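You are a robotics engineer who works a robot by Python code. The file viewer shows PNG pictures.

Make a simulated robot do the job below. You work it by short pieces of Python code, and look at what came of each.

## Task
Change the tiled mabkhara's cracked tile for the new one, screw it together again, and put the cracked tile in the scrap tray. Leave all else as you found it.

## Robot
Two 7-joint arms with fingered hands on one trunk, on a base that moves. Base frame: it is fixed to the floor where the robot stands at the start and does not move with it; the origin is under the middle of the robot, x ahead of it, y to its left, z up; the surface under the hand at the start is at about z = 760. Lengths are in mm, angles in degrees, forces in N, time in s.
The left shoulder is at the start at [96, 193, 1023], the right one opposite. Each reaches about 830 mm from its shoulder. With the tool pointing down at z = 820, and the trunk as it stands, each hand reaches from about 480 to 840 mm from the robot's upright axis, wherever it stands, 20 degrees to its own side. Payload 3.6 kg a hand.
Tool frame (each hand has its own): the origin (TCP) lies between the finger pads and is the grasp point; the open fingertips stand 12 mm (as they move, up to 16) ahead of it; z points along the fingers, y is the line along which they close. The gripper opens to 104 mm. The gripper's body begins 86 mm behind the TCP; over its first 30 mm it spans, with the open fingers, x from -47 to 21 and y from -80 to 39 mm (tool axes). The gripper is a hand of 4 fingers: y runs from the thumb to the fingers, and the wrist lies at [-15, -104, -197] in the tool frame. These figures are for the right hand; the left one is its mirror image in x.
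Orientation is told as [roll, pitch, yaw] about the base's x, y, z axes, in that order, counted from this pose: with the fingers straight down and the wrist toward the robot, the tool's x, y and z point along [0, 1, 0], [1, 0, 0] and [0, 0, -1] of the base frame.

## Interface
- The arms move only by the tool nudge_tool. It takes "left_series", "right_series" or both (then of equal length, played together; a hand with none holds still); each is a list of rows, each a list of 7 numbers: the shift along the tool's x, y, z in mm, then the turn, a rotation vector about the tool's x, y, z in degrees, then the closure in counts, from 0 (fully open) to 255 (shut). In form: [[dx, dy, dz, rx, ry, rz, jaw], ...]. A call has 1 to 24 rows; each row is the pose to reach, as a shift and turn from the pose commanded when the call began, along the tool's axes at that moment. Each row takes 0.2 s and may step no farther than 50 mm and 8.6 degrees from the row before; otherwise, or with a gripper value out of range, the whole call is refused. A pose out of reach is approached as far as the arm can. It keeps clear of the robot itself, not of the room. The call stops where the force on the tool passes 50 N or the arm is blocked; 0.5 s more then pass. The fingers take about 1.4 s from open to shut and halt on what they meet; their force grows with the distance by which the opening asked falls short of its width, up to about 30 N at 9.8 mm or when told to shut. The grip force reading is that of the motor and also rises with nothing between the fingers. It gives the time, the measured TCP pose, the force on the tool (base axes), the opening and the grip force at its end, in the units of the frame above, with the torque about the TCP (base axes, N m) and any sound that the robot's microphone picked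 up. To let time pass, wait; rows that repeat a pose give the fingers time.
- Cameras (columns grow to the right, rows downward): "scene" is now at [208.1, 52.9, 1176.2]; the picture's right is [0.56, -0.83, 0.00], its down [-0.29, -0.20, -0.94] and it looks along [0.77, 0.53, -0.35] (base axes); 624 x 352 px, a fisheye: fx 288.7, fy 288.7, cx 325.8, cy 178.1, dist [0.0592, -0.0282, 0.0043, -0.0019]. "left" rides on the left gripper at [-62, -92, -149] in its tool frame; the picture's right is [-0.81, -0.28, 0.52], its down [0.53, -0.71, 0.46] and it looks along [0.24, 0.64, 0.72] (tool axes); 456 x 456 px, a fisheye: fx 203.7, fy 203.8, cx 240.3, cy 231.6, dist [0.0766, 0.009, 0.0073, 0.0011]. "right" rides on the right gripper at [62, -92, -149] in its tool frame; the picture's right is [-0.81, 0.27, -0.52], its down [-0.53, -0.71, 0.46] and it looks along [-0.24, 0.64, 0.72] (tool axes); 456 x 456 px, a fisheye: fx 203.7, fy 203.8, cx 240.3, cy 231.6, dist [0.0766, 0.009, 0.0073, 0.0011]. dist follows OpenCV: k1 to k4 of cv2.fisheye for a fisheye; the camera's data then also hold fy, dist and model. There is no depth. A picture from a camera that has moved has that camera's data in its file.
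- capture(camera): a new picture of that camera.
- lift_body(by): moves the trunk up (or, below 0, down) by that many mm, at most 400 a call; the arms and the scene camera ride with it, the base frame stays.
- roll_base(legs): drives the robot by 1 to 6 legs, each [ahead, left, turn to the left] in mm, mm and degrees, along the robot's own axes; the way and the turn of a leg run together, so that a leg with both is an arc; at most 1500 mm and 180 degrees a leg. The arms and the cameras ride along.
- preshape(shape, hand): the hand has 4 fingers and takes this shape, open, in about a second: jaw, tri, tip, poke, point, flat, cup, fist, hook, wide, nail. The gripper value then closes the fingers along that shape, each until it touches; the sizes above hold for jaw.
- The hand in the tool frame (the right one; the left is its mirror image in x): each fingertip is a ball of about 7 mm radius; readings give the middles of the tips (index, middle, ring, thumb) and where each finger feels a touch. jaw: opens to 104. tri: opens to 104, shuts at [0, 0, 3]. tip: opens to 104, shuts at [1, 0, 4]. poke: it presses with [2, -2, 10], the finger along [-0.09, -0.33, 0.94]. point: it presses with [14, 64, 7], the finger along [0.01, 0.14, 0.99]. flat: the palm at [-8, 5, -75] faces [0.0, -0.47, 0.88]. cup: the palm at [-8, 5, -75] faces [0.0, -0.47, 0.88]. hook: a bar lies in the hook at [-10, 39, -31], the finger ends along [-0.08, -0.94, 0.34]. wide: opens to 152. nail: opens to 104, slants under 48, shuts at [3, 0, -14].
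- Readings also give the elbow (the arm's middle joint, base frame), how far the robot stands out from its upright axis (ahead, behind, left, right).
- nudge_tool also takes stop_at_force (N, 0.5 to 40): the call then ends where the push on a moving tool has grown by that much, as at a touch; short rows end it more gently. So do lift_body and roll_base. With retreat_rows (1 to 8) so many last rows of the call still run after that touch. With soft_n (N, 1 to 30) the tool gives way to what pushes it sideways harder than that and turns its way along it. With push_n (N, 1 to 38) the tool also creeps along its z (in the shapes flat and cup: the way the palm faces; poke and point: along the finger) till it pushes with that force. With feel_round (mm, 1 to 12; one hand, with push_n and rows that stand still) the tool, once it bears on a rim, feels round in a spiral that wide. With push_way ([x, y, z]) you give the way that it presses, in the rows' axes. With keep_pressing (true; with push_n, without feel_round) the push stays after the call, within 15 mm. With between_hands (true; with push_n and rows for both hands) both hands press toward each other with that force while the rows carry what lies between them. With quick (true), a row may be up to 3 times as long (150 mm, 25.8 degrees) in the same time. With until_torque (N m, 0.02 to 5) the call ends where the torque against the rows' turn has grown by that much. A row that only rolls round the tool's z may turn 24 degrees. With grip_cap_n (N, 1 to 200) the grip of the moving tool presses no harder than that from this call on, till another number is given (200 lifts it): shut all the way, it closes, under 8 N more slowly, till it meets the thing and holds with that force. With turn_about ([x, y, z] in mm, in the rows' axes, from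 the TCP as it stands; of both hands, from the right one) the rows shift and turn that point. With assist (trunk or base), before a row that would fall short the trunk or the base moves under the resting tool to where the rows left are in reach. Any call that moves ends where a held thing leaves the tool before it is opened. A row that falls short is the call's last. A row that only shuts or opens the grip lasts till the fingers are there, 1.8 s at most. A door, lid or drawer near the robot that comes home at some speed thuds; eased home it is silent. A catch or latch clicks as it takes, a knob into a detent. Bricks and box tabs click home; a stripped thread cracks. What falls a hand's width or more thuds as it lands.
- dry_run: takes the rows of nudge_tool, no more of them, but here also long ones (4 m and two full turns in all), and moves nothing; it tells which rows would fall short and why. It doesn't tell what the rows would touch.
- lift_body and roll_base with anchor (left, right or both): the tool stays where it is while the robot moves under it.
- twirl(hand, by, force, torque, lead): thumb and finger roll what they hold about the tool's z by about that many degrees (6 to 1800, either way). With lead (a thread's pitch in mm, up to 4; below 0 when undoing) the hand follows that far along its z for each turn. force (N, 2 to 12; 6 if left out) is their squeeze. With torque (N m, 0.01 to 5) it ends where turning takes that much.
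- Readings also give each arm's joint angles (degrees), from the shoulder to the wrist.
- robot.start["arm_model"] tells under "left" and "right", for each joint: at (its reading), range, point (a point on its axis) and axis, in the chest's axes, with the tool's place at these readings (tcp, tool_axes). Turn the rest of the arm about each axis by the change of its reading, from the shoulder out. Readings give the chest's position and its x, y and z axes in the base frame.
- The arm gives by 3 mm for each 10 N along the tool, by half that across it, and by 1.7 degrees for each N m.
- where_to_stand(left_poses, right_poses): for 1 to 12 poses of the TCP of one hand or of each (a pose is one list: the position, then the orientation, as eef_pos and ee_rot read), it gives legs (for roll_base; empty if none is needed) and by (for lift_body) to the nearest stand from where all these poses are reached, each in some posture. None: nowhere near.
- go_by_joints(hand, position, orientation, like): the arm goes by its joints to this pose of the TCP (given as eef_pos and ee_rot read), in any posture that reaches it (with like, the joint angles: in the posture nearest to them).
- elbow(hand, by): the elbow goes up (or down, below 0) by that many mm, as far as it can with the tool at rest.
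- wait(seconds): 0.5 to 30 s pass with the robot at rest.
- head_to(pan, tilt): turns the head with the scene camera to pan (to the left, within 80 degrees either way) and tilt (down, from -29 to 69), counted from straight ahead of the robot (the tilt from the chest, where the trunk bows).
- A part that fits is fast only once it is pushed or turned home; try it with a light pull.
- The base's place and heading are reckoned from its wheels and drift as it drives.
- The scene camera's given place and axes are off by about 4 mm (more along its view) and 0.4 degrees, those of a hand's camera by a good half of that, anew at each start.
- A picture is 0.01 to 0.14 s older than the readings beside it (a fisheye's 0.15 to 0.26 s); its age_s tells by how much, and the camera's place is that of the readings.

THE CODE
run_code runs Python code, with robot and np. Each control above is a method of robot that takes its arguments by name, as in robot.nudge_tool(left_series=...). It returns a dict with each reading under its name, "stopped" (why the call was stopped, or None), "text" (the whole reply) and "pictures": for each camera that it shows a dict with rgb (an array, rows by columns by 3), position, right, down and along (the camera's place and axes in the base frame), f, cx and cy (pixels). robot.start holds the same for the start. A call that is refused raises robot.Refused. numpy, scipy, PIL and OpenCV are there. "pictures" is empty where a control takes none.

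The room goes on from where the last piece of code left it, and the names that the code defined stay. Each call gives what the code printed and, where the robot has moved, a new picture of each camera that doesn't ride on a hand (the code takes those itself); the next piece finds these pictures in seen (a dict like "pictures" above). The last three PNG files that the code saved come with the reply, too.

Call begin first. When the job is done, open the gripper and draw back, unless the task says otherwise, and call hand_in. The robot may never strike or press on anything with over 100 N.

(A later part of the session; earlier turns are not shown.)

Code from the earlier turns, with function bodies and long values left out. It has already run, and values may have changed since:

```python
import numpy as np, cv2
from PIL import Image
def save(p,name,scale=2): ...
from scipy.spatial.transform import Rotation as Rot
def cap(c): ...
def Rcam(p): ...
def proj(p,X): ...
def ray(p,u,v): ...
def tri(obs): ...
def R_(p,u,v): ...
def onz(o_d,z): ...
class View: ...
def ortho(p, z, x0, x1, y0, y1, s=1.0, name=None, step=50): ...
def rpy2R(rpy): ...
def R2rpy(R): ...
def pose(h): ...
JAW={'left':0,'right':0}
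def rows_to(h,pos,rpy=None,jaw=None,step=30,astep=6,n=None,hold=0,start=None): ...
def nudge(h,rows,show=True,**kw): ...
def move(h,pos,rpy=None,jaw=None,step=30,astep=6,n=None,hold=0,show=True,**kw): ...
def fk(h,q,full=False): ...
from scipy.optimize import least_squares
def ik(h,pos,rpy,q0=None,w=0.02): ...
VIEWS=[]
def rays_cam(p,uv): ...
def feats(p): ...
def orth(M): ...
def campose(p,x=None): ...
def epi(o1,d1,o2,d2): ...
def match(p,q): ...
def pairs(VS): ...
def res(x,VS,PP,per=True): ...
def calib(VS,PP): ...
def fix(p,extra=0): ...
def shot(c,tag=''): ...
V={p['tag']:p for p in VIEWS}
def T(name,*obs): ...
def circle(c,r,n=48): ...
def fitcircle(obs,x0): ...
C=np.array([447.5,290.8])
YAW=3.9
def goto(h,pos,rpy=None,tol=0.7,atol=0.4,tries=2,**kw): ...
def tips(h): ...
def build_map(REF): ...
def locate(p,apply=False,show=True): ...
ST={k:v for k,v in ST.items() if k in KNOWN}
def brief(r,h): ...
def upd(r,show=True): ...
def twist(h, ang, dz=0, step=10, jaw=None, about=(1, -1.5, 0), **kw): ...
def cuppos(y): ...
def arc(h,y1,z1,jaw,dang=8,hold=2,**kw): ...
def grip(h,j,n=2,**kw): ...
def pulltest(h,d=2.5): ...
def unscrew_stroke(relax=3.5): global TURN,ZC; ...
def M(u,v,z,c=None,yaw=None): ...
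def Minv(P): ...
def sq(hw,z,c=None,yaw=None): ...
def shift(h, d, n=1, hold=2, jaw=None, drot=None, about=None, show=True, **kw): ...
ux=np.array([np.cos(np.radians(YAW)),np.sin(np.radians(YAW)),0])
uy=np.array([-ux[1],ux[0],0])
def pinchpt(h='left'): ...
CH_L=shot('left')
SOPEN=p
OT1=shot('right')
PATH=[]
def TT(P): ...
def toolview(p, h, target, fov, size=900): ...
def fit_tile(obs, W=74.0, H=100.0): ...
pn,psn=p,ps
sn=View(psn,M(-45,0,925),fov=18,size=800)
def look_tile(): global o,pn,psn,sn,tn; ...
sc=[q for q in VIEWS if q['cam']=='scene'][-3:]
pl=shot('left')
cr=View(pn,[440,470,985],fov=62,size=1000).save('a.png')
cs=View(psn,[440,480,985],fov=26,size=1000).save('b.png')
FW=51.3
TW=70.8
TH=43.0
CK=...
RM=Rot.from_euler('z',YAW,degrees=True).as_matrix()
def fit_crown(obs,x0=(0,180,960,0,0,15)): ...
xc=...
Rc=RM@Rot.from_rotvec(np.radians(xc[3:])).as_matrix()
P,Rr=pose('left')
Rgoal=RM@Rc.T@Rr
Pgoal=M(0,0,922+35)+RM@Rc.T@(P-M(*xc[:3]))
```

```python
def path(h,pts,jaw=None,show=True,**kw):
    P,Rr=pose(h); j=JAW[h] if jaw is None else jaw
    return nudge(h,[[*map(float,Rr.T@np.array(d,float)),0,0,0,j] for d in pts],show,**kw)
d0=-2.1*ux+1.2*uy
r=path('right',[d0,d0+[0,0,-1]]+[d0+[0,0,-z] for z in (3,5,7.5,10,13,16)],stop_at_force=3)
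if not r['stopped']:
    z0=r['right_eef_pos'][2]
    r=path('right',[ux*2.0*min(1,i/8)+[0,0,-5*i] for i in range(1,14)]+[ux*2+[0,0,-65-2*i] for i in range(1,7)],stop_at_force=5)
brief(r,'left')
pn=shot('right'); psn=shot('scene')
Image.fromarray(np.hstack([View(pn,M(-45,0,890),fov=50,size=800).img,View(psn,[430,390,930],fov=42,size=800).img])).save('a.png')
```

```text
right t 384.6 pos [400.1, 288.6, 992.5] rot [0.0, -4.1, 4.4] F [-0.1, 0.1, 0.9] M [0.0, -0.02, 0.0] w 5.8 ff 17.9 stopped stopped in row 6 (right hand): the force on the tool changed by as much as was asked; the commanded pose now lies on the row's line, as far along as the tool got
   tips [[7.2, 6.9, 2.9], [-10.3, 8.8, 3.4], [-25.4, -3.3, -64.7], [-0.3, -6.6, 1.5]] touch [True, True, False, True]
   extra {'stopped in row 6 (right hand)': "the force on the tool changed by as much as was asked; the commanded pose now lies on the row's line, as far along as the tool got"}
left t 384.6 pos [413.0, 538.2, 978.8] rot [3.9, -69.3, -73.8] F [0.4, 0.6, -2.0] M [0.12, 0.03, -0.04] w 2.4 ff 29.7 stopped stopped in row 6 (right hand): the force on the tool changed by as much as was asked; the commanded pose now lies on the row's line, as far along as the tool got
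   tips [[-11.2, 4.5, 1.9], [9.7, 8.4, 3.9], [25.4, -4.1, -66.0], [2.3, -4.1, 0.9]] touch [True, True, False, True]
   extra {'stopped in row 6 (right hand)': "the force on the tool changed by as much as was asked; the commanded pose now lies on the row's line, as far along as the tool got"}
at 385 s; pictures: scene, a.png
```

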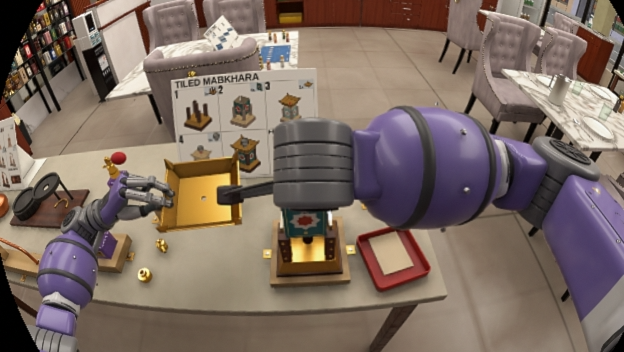

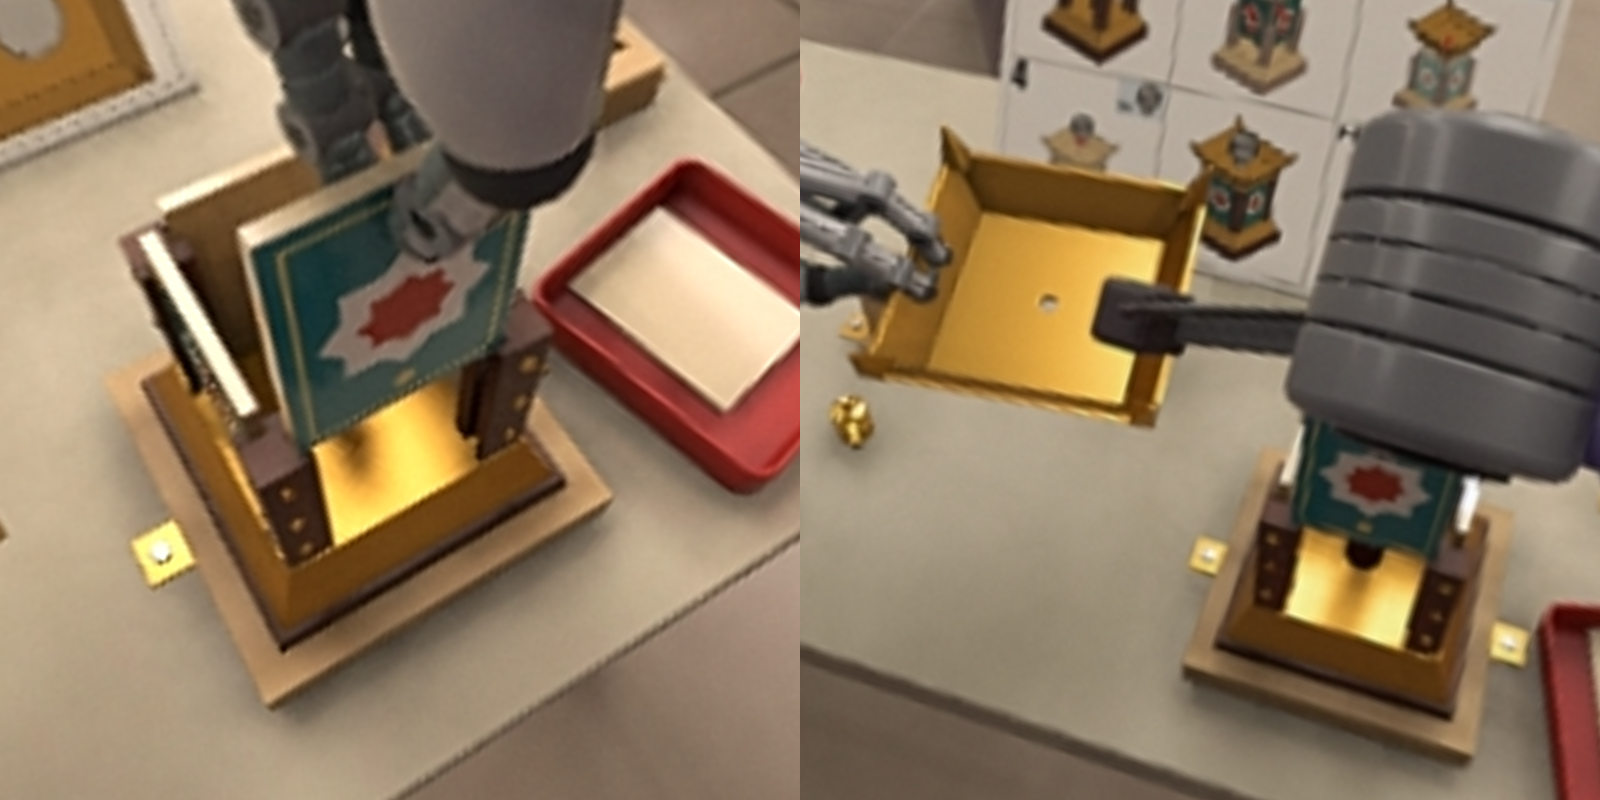

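```python
o=locate(pn,True); locate(psn,True,False)
pr_=PATH[1][1]; locate(pr_,True,False); ps_=PATH[1][2]; locate(ps_,True,False)
ims=[]
for q in (pn,pr_):
    ims.append(np.hstack([View(q,M(-45,v,900),fov=12,size=500).img for v in (35,-35)]))
im=np.vstack(ims); im=(255*(im/255.)**0.65).astype(np.uint8); Image.fromarray(im).save('a.png')
sn=View(psn,M(-45,0,900),fov=13,size=900).save('b.png',gamma=0.65)
View(ps_,M(-45,0,900),fov=13,size=900).save('c.png',gamma=0.65)
```

```text
right n 444 inl 357 near 221 med 0.33 dpos [0.2 0.2 0.3] drot [0.07, -0.05, -0.09] true-read TCP [0.2 0.1 0.3]
at 385 s; pictures: a.png, b.png, c.png
```

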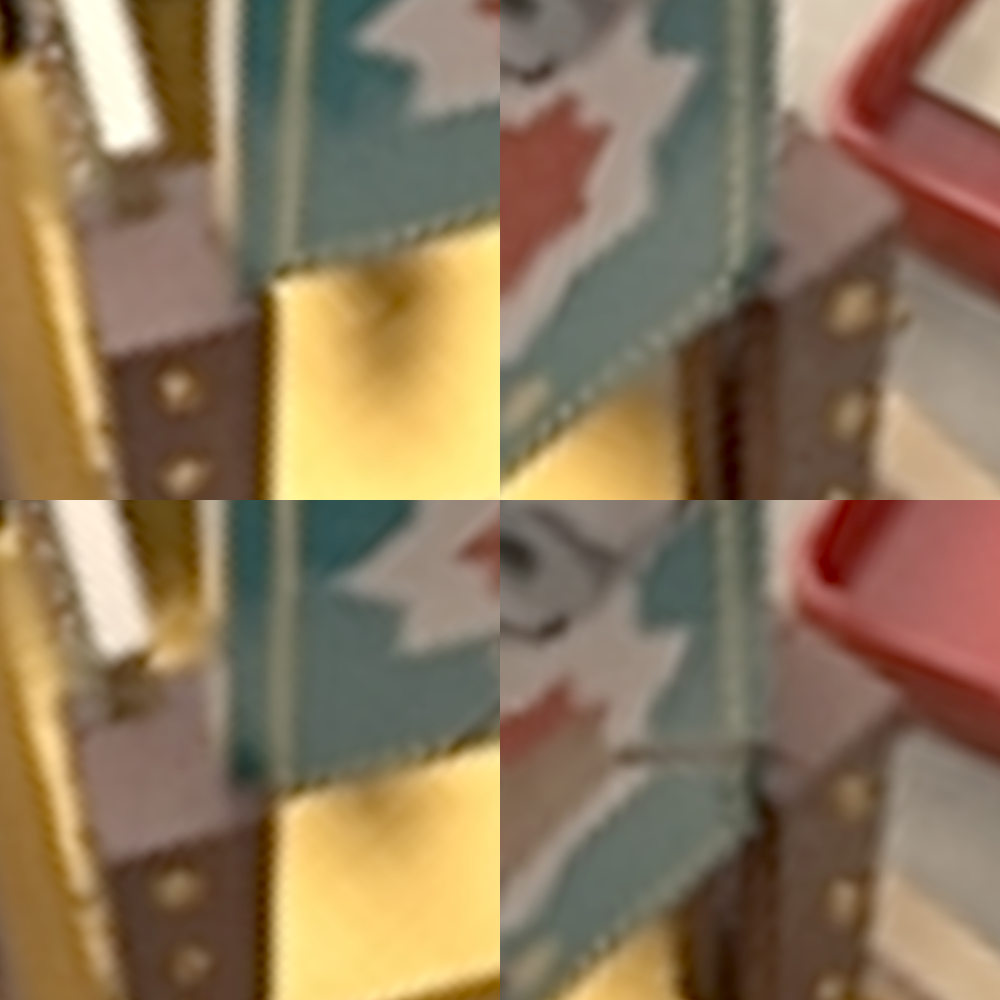

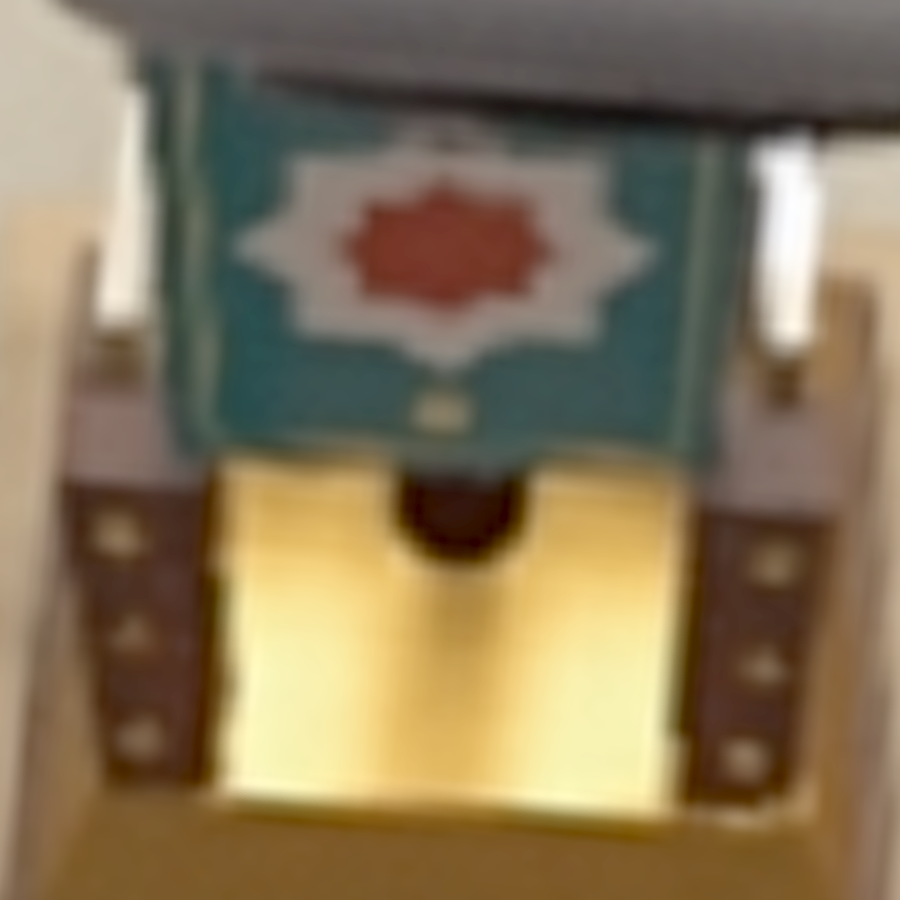

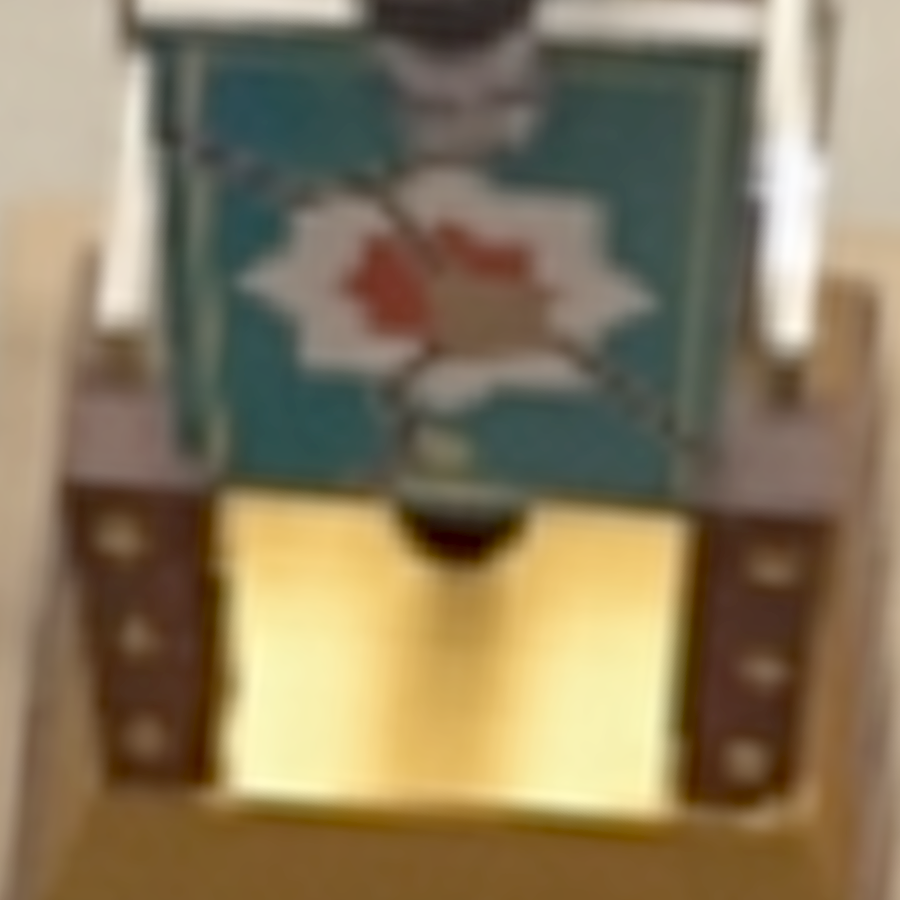

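```python
d0=1.4*ux-0.5*uy
r=path('right',[[0,0,2.5],d0+[0,0,2.5],d0+[0,0,2.5]],show=False)
r=path('right',[[0,0,-z] for z in (2,4,6,8,11,14)],stop_at_force=3)
if not r['stopped']:
    r=path('right',[ux*0.8*min(1,i/8)+[0,0,-5*i] for i in range(1,14)]+[ux*0.8+[0,0,-65-2*i] for i in range(1,7)],stop_at_force=5)
brief(r,'left')
pn=shot('right'); psn=shot('scene')
Image.fromarray(np.hstack([View(pn,M(-45,0,890),fov=50,size=800).img,View(psn,[430,390,930],fov=42,size=800).img])).save('a.png')
```

```text
right t 387.1 pos [401.8, 287.8, 986.6] rot [0.0, -4.1, 4.4] F [0.4, -0.1, -0.4] M [-0.01, -0.01, -0.04] w 5.8 ff 17.8 stopped stopped in row 6 (left hand): the held thing left the tool; the commanded pose is now the measured one
   tips [[7.2, 6.9, 2.9], [-10.3, 8.8, 3.4], [-25.4, -3.3, -64.7], [-0.3, -6.6, 1.5]] touch [True, True, False, True]
   extra {'stopped in row 6 (left hand)': 'the held thing left the tool; the commanded pose is now the measured one'}
left t 387.1 pos [413.3, 538.2, 979.2] rot [3.8, -69.5, -73.7] F [-0.6, -0.5, 0.0] M [0.0, 0.02, -0.01] w 0.0 ff 23.8 stopped stopped in row 6 (left hand): the held thing left the tool; the commanded pose is now the measured one
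   extra {'stopped in row 6 (left hand)': 'the held thing left the tool; the commanded pose is now the measured one'}
at 387 s; pictures: scene, a.png
```

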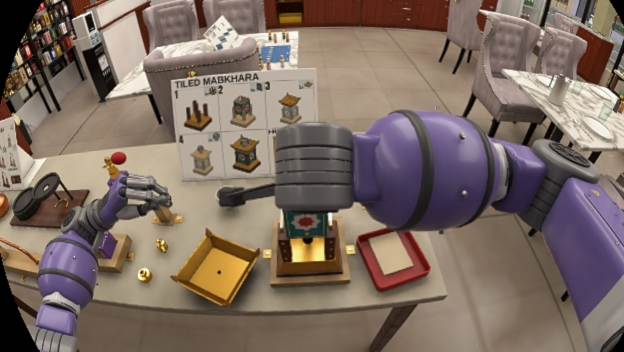

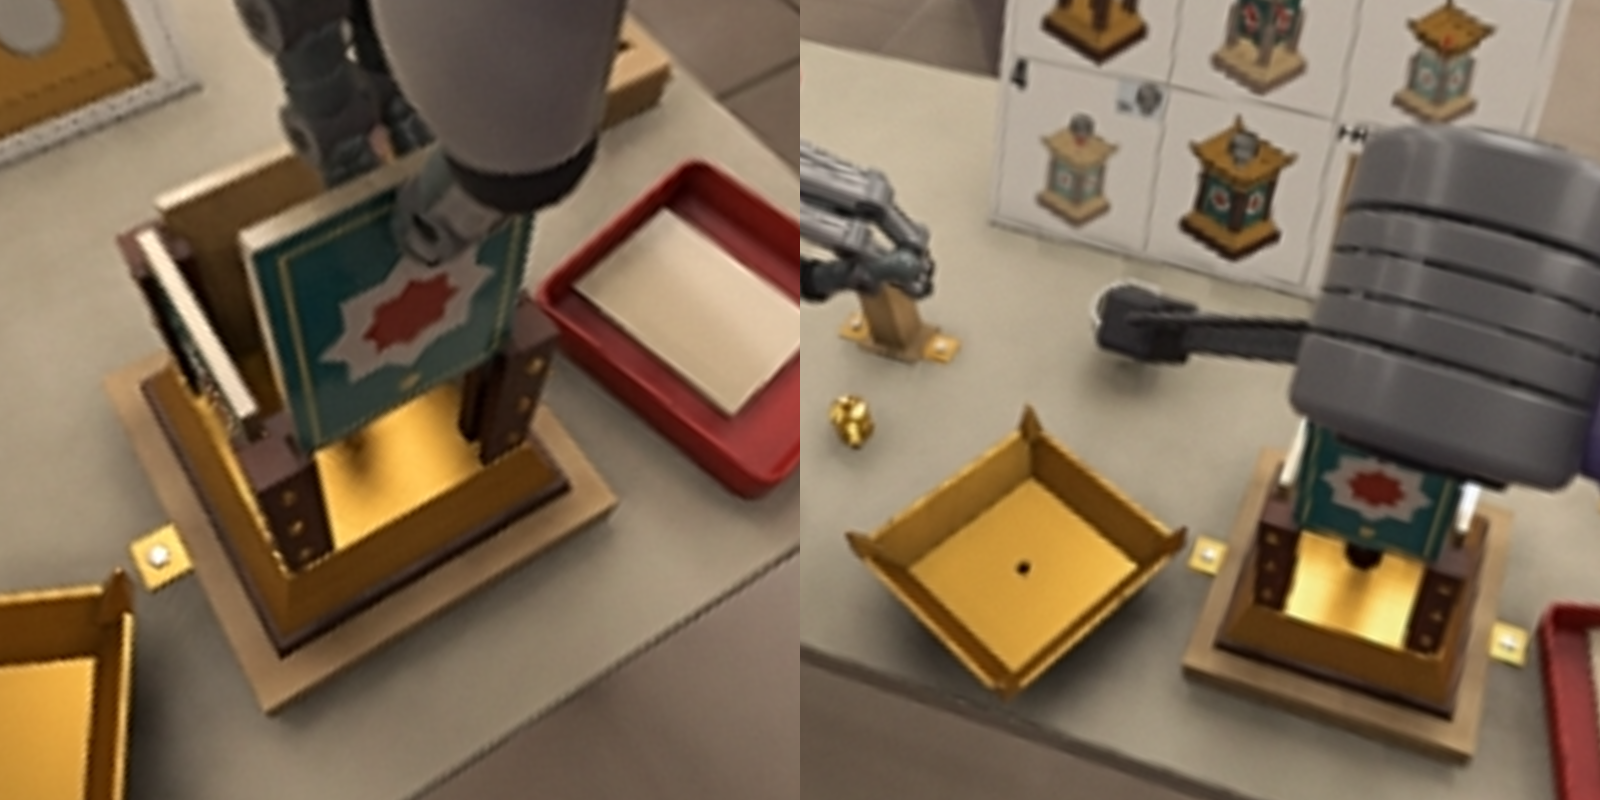

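```python
print([l for l in r['text'].split('\n') if not l.startswith(('left_','right_'))])
r=grip('left',120,3)
r=path('right',[ux*0.8*min(1,i/8)+[0,0,-5*i] for i in range(1,14)]+[ux*0.8+[0,0,-65-2*i] for i in range(1,9)],stop_at_force=5)
pn=shot('right'); psn=shot('scene')
Image.fromarray(np.hstack([View(pn,M(-45,0,890),fov=50,size=800).img,View(psn,[430,390,830],fov=42,size=800).img])).save('a.png')
```

```text
['clock: 387.1', "right joints allow a turn about the tool's z of: [90.0, -240.0]", 'trunk travel left (down, up): [-448.0, 88.0]', 'robot x, y, heading: [-47.5, 254.3, 0.1]', 'stands out: [501.0, 260.0, 557.0, 336.0]', 'chest position: [-11.4, 253.5, 1226.0]', 'chest axes: [[0.9172, 0.0054, -0.3984], [-0.0059, 1.0, 0.0], [0.3984, 0.0023, 0.9172]]', 'head pan, tilt: [-0.1, 45.0]', 'stopped in row 6 (left hand): the held thing left the tool; the commanded pose is now the measured one']
left t 388.8 pos [413.4, 538.2, 979.2] rot [3.8, -69.4, -73.7] F [-0.04, -0.21, -0.07] M [-0.01, -0.04, 0.02] w 54.1 ff 0.1 stopped None
right t 393.3 pos [401.8, 287.5, 908.7] rot [0.0, -4.1, 4.4] F [-3.5, -0.7, 1.5] M [-0.04, 0.05, -0.02] w 5.7 ff 18.0 stopped None
   tips [[7.3, 7.0, 3.0], [-7.5, 8.1, 3.0], [-25.4, -3.3, -64.7], [0.1, -8.0, 1.7]] touch [True, True, False, True]
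at 393 s; pictures: scene, a.png
```

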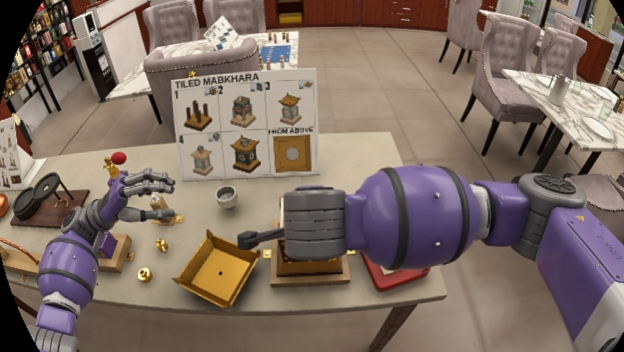

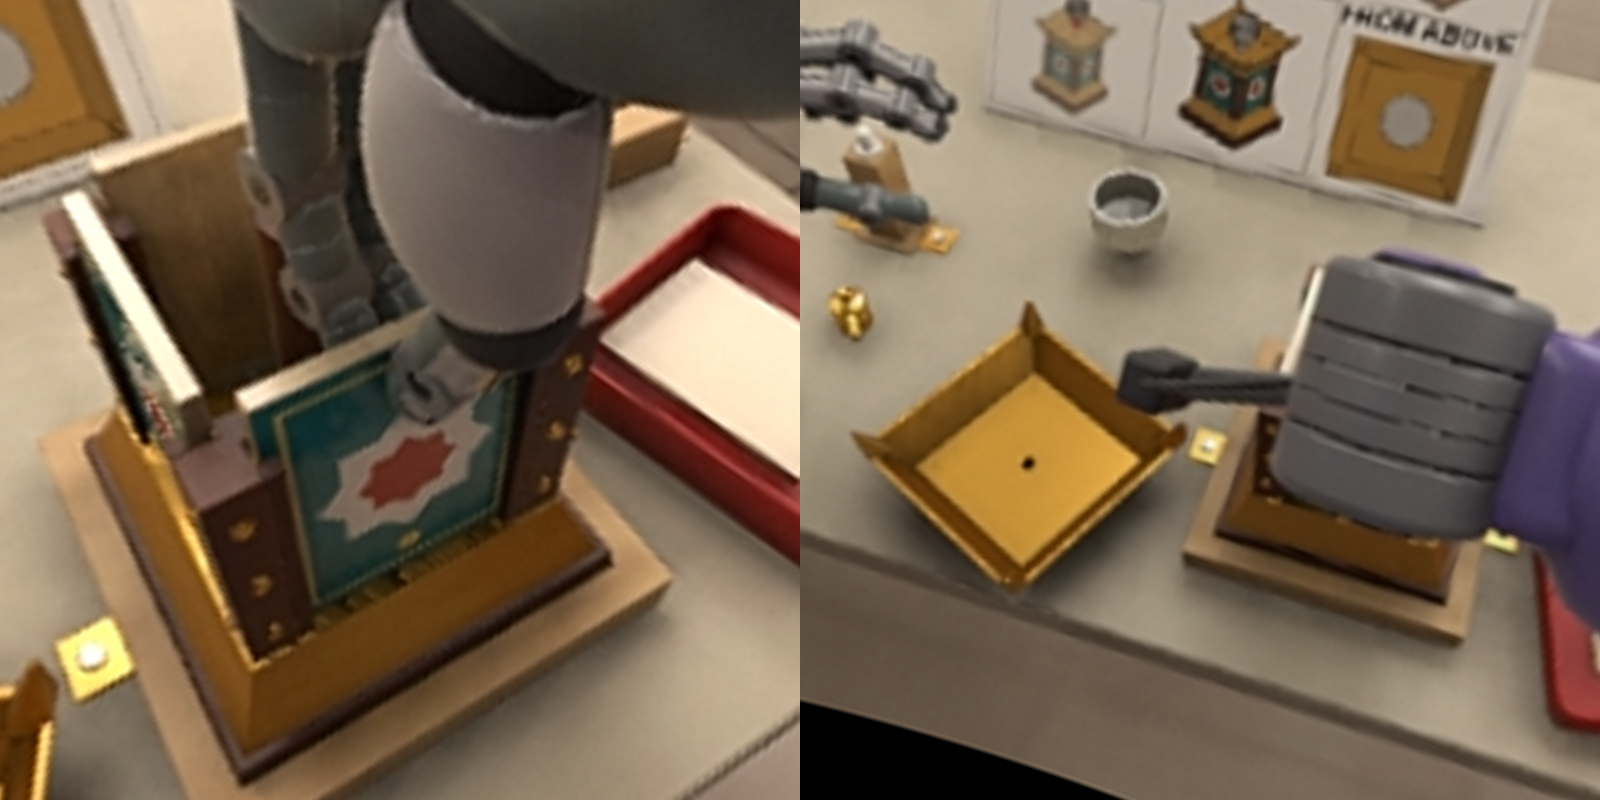

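```python
r=path('right',[-1.5*ux,-1.5*ux+[0,0,-1],-1.5*ux+[0,0,-2],-1.5*ux+[0,0,-3],-1.5*ux+[0,0,-3]],stop_at_force=4)
r=grip('right',224,3)
r=path('right',[[0,0,z] for z in (4,8,14,22,32,45,60)],stop_at_force=4)
goto('right',[400,170,1000],[0,0,4],tries=0,jaw=200)
upd(robot.wait(seconds=0.5),False)
p=shot('right'); locate(p,True); OT2=p
Image.fromarray(np.hstack([View(OT1,M(-20,0,900),fov=34,size=800).img,View(p,M(-20,0,900),fov=34,size=800).img])).save('a.png')
ps=shot('scene'); locate(ps,True)
Image.fromarray(np.hstack([View(SOPEN,M(0,0,890),fov=17,size=800).img,View(ps,M(0,0,890),fov=17,size=800).img])).save('b.png')
cs=View(ps,[400,480,785],fov=24,size=1000).save('c.png')
```

```text
right t 394.6 pos [401.3, 287.1, 908.6] rot [0.0, -4.1, 4.4] F [0.3, -1.3, 0.6] M [0.0, 0.03, -0.03] w 5.6 ff 17.3 stopped stopped in row 4 (right hand): the force on the tool changed by as much as was asked; the commanded pose now lies on the row's line, as far along as the tool got
   tips [[7.9, 8.2, 2.2], [-7.5, 8.1, 3.0], [-25.4, -3.3, -64.7], [0.1, -8.0, 1.7]] touch [True, True, False, True]
   extra {'stopped in row 4 (right hand)': "the force on the tool changed by as much as was asked; the commanded pose now lies on the row's line, as far along as the tool got"}
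right t 395.9 pos [400.9, 289.2, 907.1] rot [0.0, -4.1, 4.4] F [-0.48, -0.12, 0.71] M [-0.03, -0.02, -0.01] w 11.2 ff 0.1 stopped None
   tips [[8.7, 9.6, 2.9], [-8.3, 11.1, 3.1], [-25.5, -4.2, -64.1], [-1.3, -11.8, 2.0]] touch [False, True, False, False]
right t 398.8 pos [400.4, 287.3, 969.6] rot [0.0, -4.1, 4.4] F [-0.3, 0.8, -0.5] M [-0.01, -0.01, -0.01] w 13.4 ff 0.1 stopped None
right t 400.4 pos [398.7, 170.6, 998.8] rot [0.0, -0.4, 3.9] F [-1.0, -0.1, 0.9] M [-0.05, 0.0, -0.05] w 20.7 ff 0.1 stopped None
right n 512 inl 441 near 313 med 0.24 dpos [-1.   0.8  0.5] drot [0.09, -0.08, 0.06] true-read TCP [-0.7  1.2  0.5]
scene n 437 inl 363 near 249 med 0.23 dpos [ 0.2 -0.5  0. ] drot [0.0, -0.01, -0.08] true-read TCP None
at 401 s; pictures: scene, a.png, b.png, c.png
```

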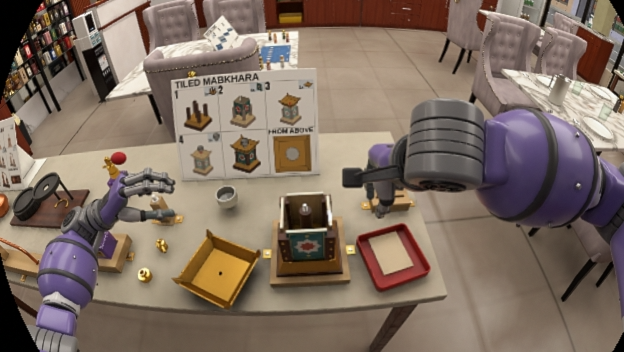

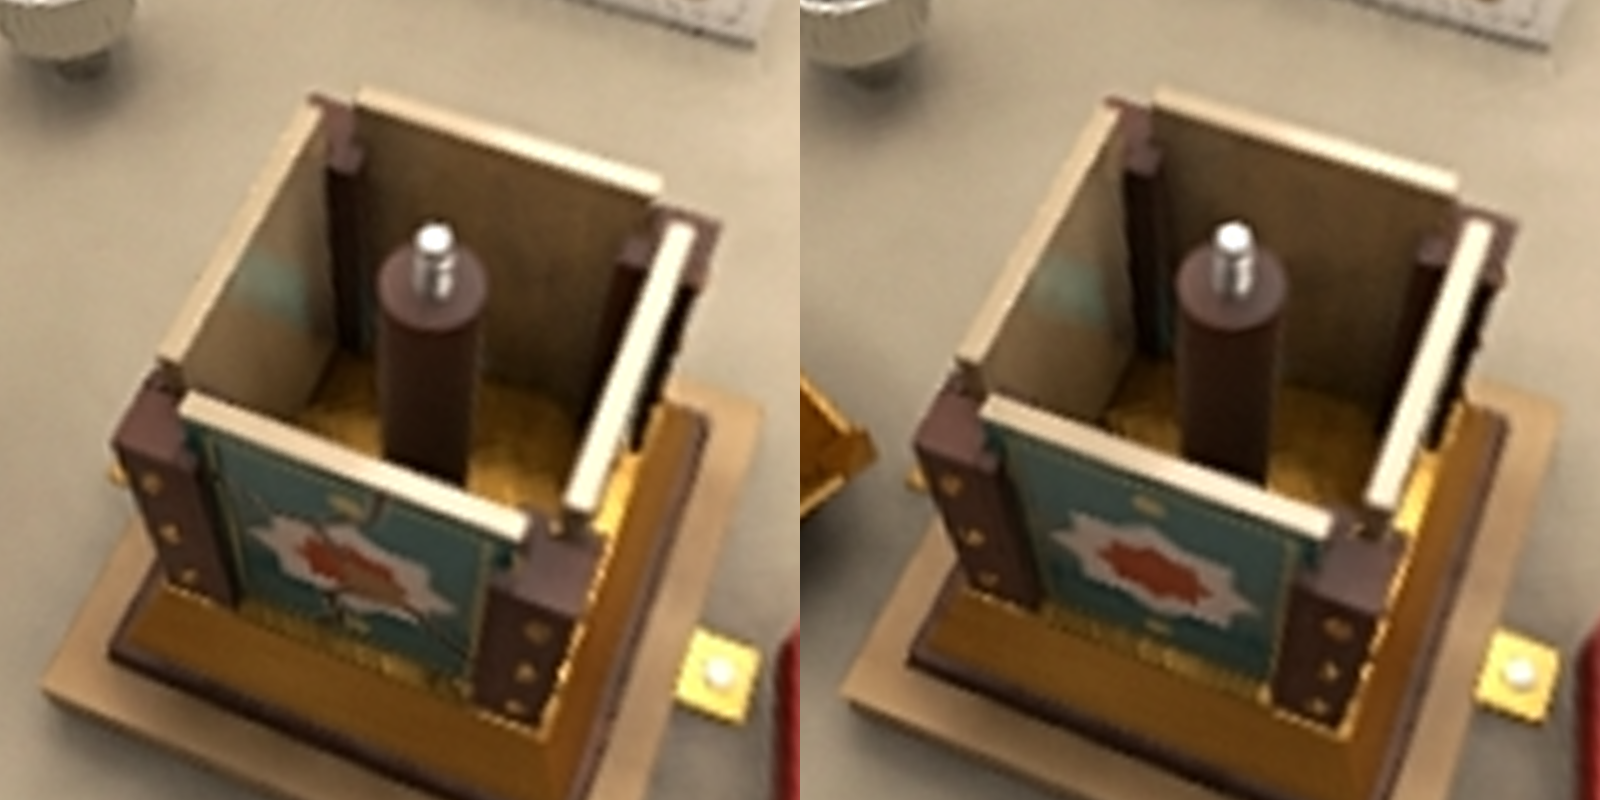

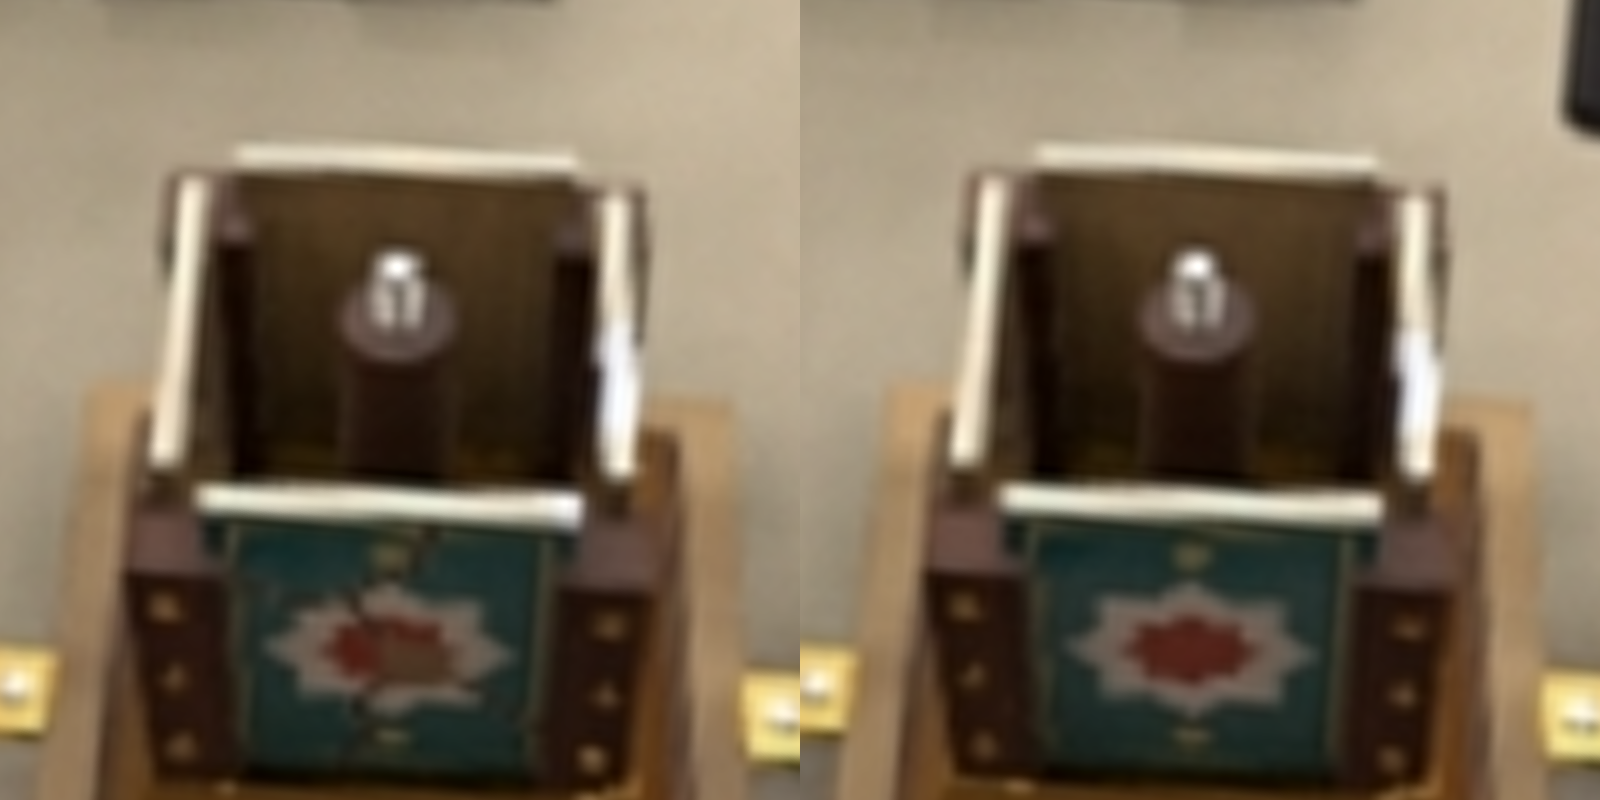

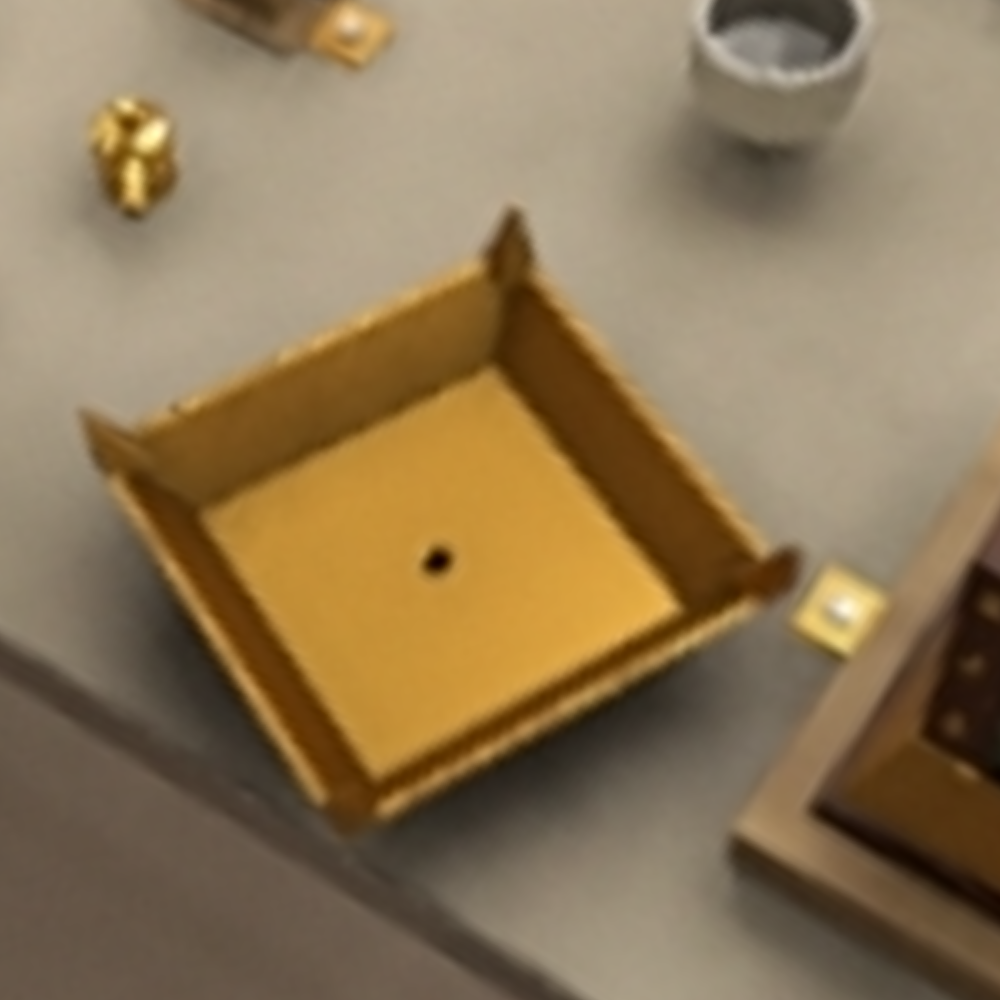

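```python
xc=fit_crown([(cs,{'fFL':(493,366),'fFR':(685,606),'fNR':(377,781),'fNL':(203,516),'h':(437,561),'tFL':(514,206),'tFR':(803,550),'tNL':(82,408)})],x0=(-50,210,771,0,0,-35))
print(M(*xc[:3]))
hole=onz(cs.ray(437,561),771); print(hole,[onz(cs.ray(*uv),771) for uv in [(493,366),(685,606),(377,781),(203,516)]])
g1=View(V['r5'],[480,720,800],fov=45,size=900).save('a.png'); g2=View(V['s0'],[480,720,800],fov=36,size=900).save('b.png')
ortho(ps,760,250,750,300,900,1.6,'c.png');
```

```text
crown hole (u,v,z) [-53.7 200.2 769.9] rot [  0.5   0.6 -23.5] res px 0.8 0.32
[380.3 486.9 769.9]
[379.5 486.9 771. ] [array([444.7, 517.2, 771. ]), array([411. , 421.8, 771. ]), array([314.6, 455.7, 771. ]), array([349.8, 550.4, 771. ])]
at 401 s; pictures: a.png, b.png, c.png
```

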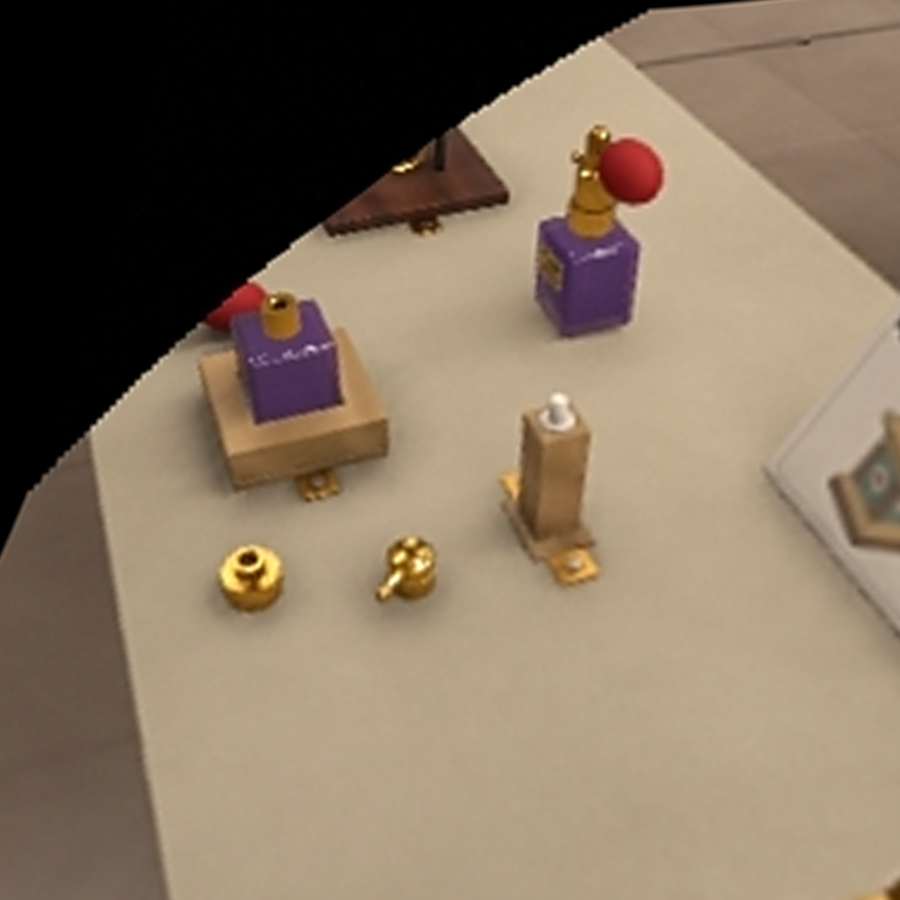

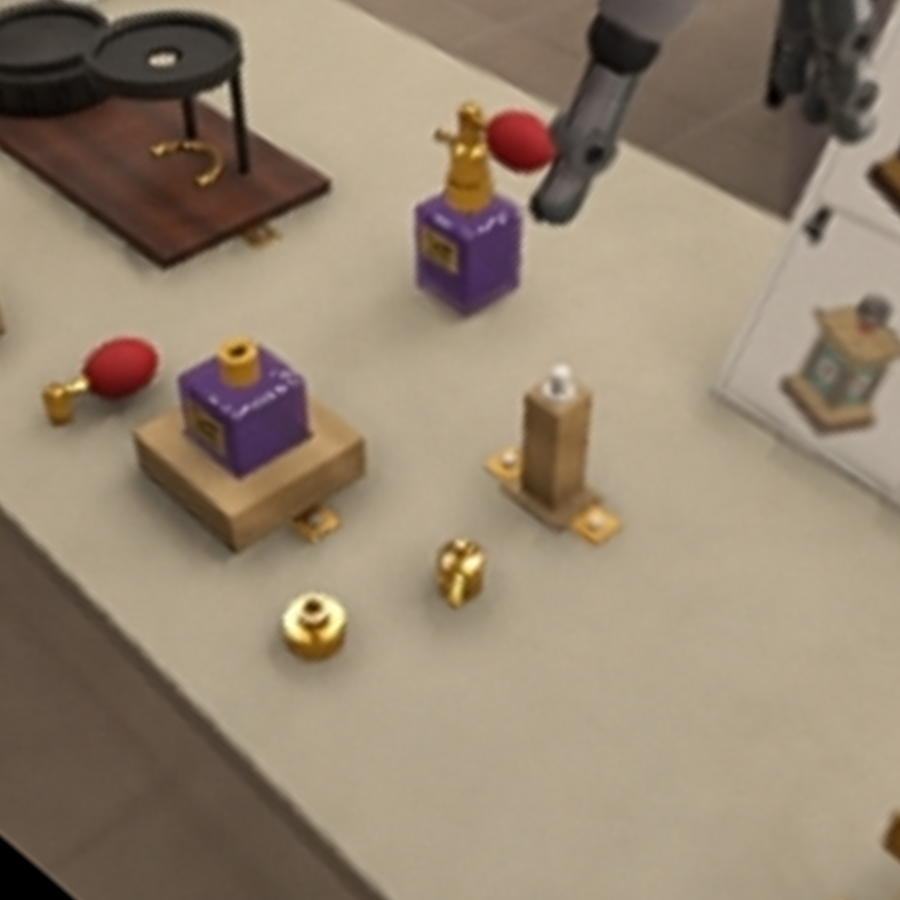

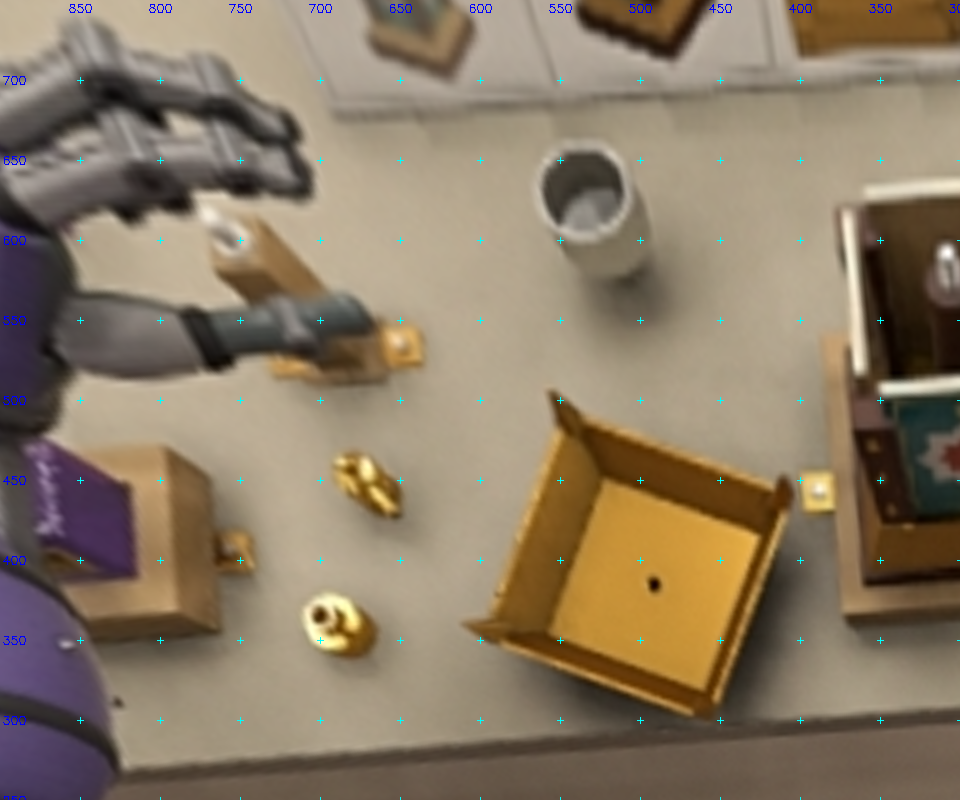

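```python
print(T('post',(g1,(557,397)),(g2,(562,368))),T('neck',(g1,(281,303)),(g2,(237,348))))
def crown_grip(c,yaw,zf,side,pitch):
    # TCP pose pinching the left (side=+1) or right (side=-1) wall; zf = floor height
    rpy=[0,-pitch,yaw-90*side]; Rr=rpy2R(rpy)
    return M(0,side*60.5,zf+11.5,c,yaw)-Rr[:,2]*3,rpy
save_ST=dict(ST)
for dz,dy in ((0,0),(-80,0),(-130,0),(-80,60)):
    a=np.radians(23.5-dz*13.5/200); ST['chest axes']=[[np.cos(a),0,-np.sin(a)],[0,1,0],[np.sin(a),0,np.cos(a)]]; ST['chest position']=[-11.4-dz*0.21,253.5+dy,1226+dz*0.965]
    print('dz,dy',dz,dy)
    for h,side in (('left',1),('right',-1)):
        q=[70,40,-50,70,120,-80,-70]
        for c,yaw,zf in (((380,487),-19.6,771),((380,487),-19.6,965),(C,YAW,965),(C,YAW,922)):
            P,rpy=crown_grip(c,yaw,zf,side,25); q,e,el=ik(h,P,rpy,q0=q); print('  ',h,P,q,e,el)
ST.update(save_ST)
```

```text
post [527.6 679.6 862.1] [0.5, 0.5]
neck [402.4 818.8 852.2] [0.6, 0.6]
[527.6 679.6 862.1] [402.4 818.8 852.2]
dz,dy 0 0
   left [400.7 545.2 785.2] [  77.   30.  -53.   11.  110. -107. -137.] 6.5 [ 246.  581. 1066.]
   left [400.7 545.2 979.2] [  88.   57.  -66.   61.  137. -103. -103.] 0.0 [ 187.  692. 1145.]
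   left [443.3 352.4 979.2] [ 65.  42. -34.  92. 107. -72. -59.] 0.0 [ 186.  640. 1050.]
   left [443.3 352.4 936.2] [ 60.  39. -34.  88. 105. -71. -65.] 0.0 [ 178.  631. 1032.]
   right [359.3 428.8 785.2] [ 55.  16. -71.  89.  46. -25. -13.] 0.0 [178.   4. 961.]
   right [359.3 428.8 979.2] [ 76.  20. -70. 113.  44. -47.  16.] 0.0 [ 254.  -18. 1043.]
   right [451.7 229.2 979.2] [ 73.  32. -44.  85. 106. -72. -61.] 0.0 [ 231.  -85. 1055.]
   right [451.7 229.2 936.2] [ 69.  30. -43.  81. 105. -72. -67.] 0.0 [ 222.  -77. 1037.]
dz,dy -80 0
   left [400.7 545.2 785.2] [  80.   50.  -63.   51.  130. -100. -116.] 0.0 [ 203.  669. 1013.]
   left [400.7 545.2 979.2] [ 100.   63.  -66.   71.  142. -104.  -92.] 0.0 [ 186.  711. 1097.]
   left [443.3 352.4 979.2] [ 77.  46. -34. 100. 111. -73. -49.] 0.0 [ 210.  658. 1004.]
   left [443.3 352.4 936.2] [ 71.  45. -33.  98. 108. -72. -53.] 0.0 [199. 653. 983.]
   right [359.3 428.8 785.2] [ 64.  18. -69. 105.  37. -37.   3.] 0.0 [207. -12. 896.]
   right [359.3 428.8 979.2] [ 96.  20. -72. 120.  49. -52.  29.] 0.0 [ 304.  -20. 1028.]
   right [451.7 229.2 979.2] [ 85.  35. -43.  93. 109. -73. -50.] 0.0 [ 257. -101. 1009.]
   right [451.7 229.2 936.2] [ 80.  34. -43.  91. 107. -72. -55.] 0.0 [246. -98. 988.]
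dz,dy -130 0
   left [400.7 545.2 785.2] [  85.   57.  -61.   64.  133.  -99. -108.] 0.0 [193. 694. 985.]
   left [400.7 545.2 979.2] [ 109.   65.  -65.   74.  145. -106.  -86.] 0.0 [ 189.  716. 1065.]
   left [443.3 352.4 979.2] [ 86.  47. -34. 102. 113. -74. -42.] 0.0 [228. 664. 977.]
   left [443.3 352.4 936.2] [ 80.  47. -33. 102. 111. -73. -47.] 0.0 [215. 662. 955.]
   right [359.3 428.8 785.2] [ 72.  19. -70. 113.  36. -44.  11.] 0.0 [235. -17. 864.]
   right [359.3 428.8 979.2] [107.  19. -70. 122.  54. -55.  33.] 0.0 [ 328.  -17. 1018.]
   right [451.7 229.2 979.2] [ 94.  36. -43.  96. 112. -75. -44.] 0.0 [ 275. -106.  983.]
   right [451.7 229.2 936.2] [ 88.  36. -43.  96. 109. -73. -48.] 0.0 [ 264. -106.  960.]
dz,dy -80 60
   left [400.7 545.2 785.2] [  75.   49.  -56.   63.  126.  -93. -106.] 0.0 [196. 725. 996.]
   left [400.7 545.2 979.2] [ 92.  59. -55.  81. 137. -97. -83.] 0.0 [ 193.  761. 1073.]
   left [443.3 352.4 979.2] [ 80.  40. -40. 102. 104. -68. -42.] 0.0 [234. 691. 999.]
   left [443.3 352.4 936.2] [ 75.  39. -39. 100. 102. -67. -47.] 0.0 [221. 687. 978.]
   right [359.3 428.8 785.2] [ 57.  26. -61. 111.  46. -39.  -9.] 0.0 [174.   4. 890.]
   right [359.3 428.8 979.2] [ 91.  31. -66. 127.  55. -52.  22.] 0.0 [ 278.  -15. 1019.]
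   right [451.7 229.2 979.2] [ 84.  42. -40.  91. 115. -78. -56.] 0.0 [ 237.  -72. 1015.]
   right [451.7 229.2 936.2] [ 79.  41. -40.  90. 113. -77. -61.] 0.0 [227. -68. 995.]
at 401 s; pictures: none, as the robot has not moved
```

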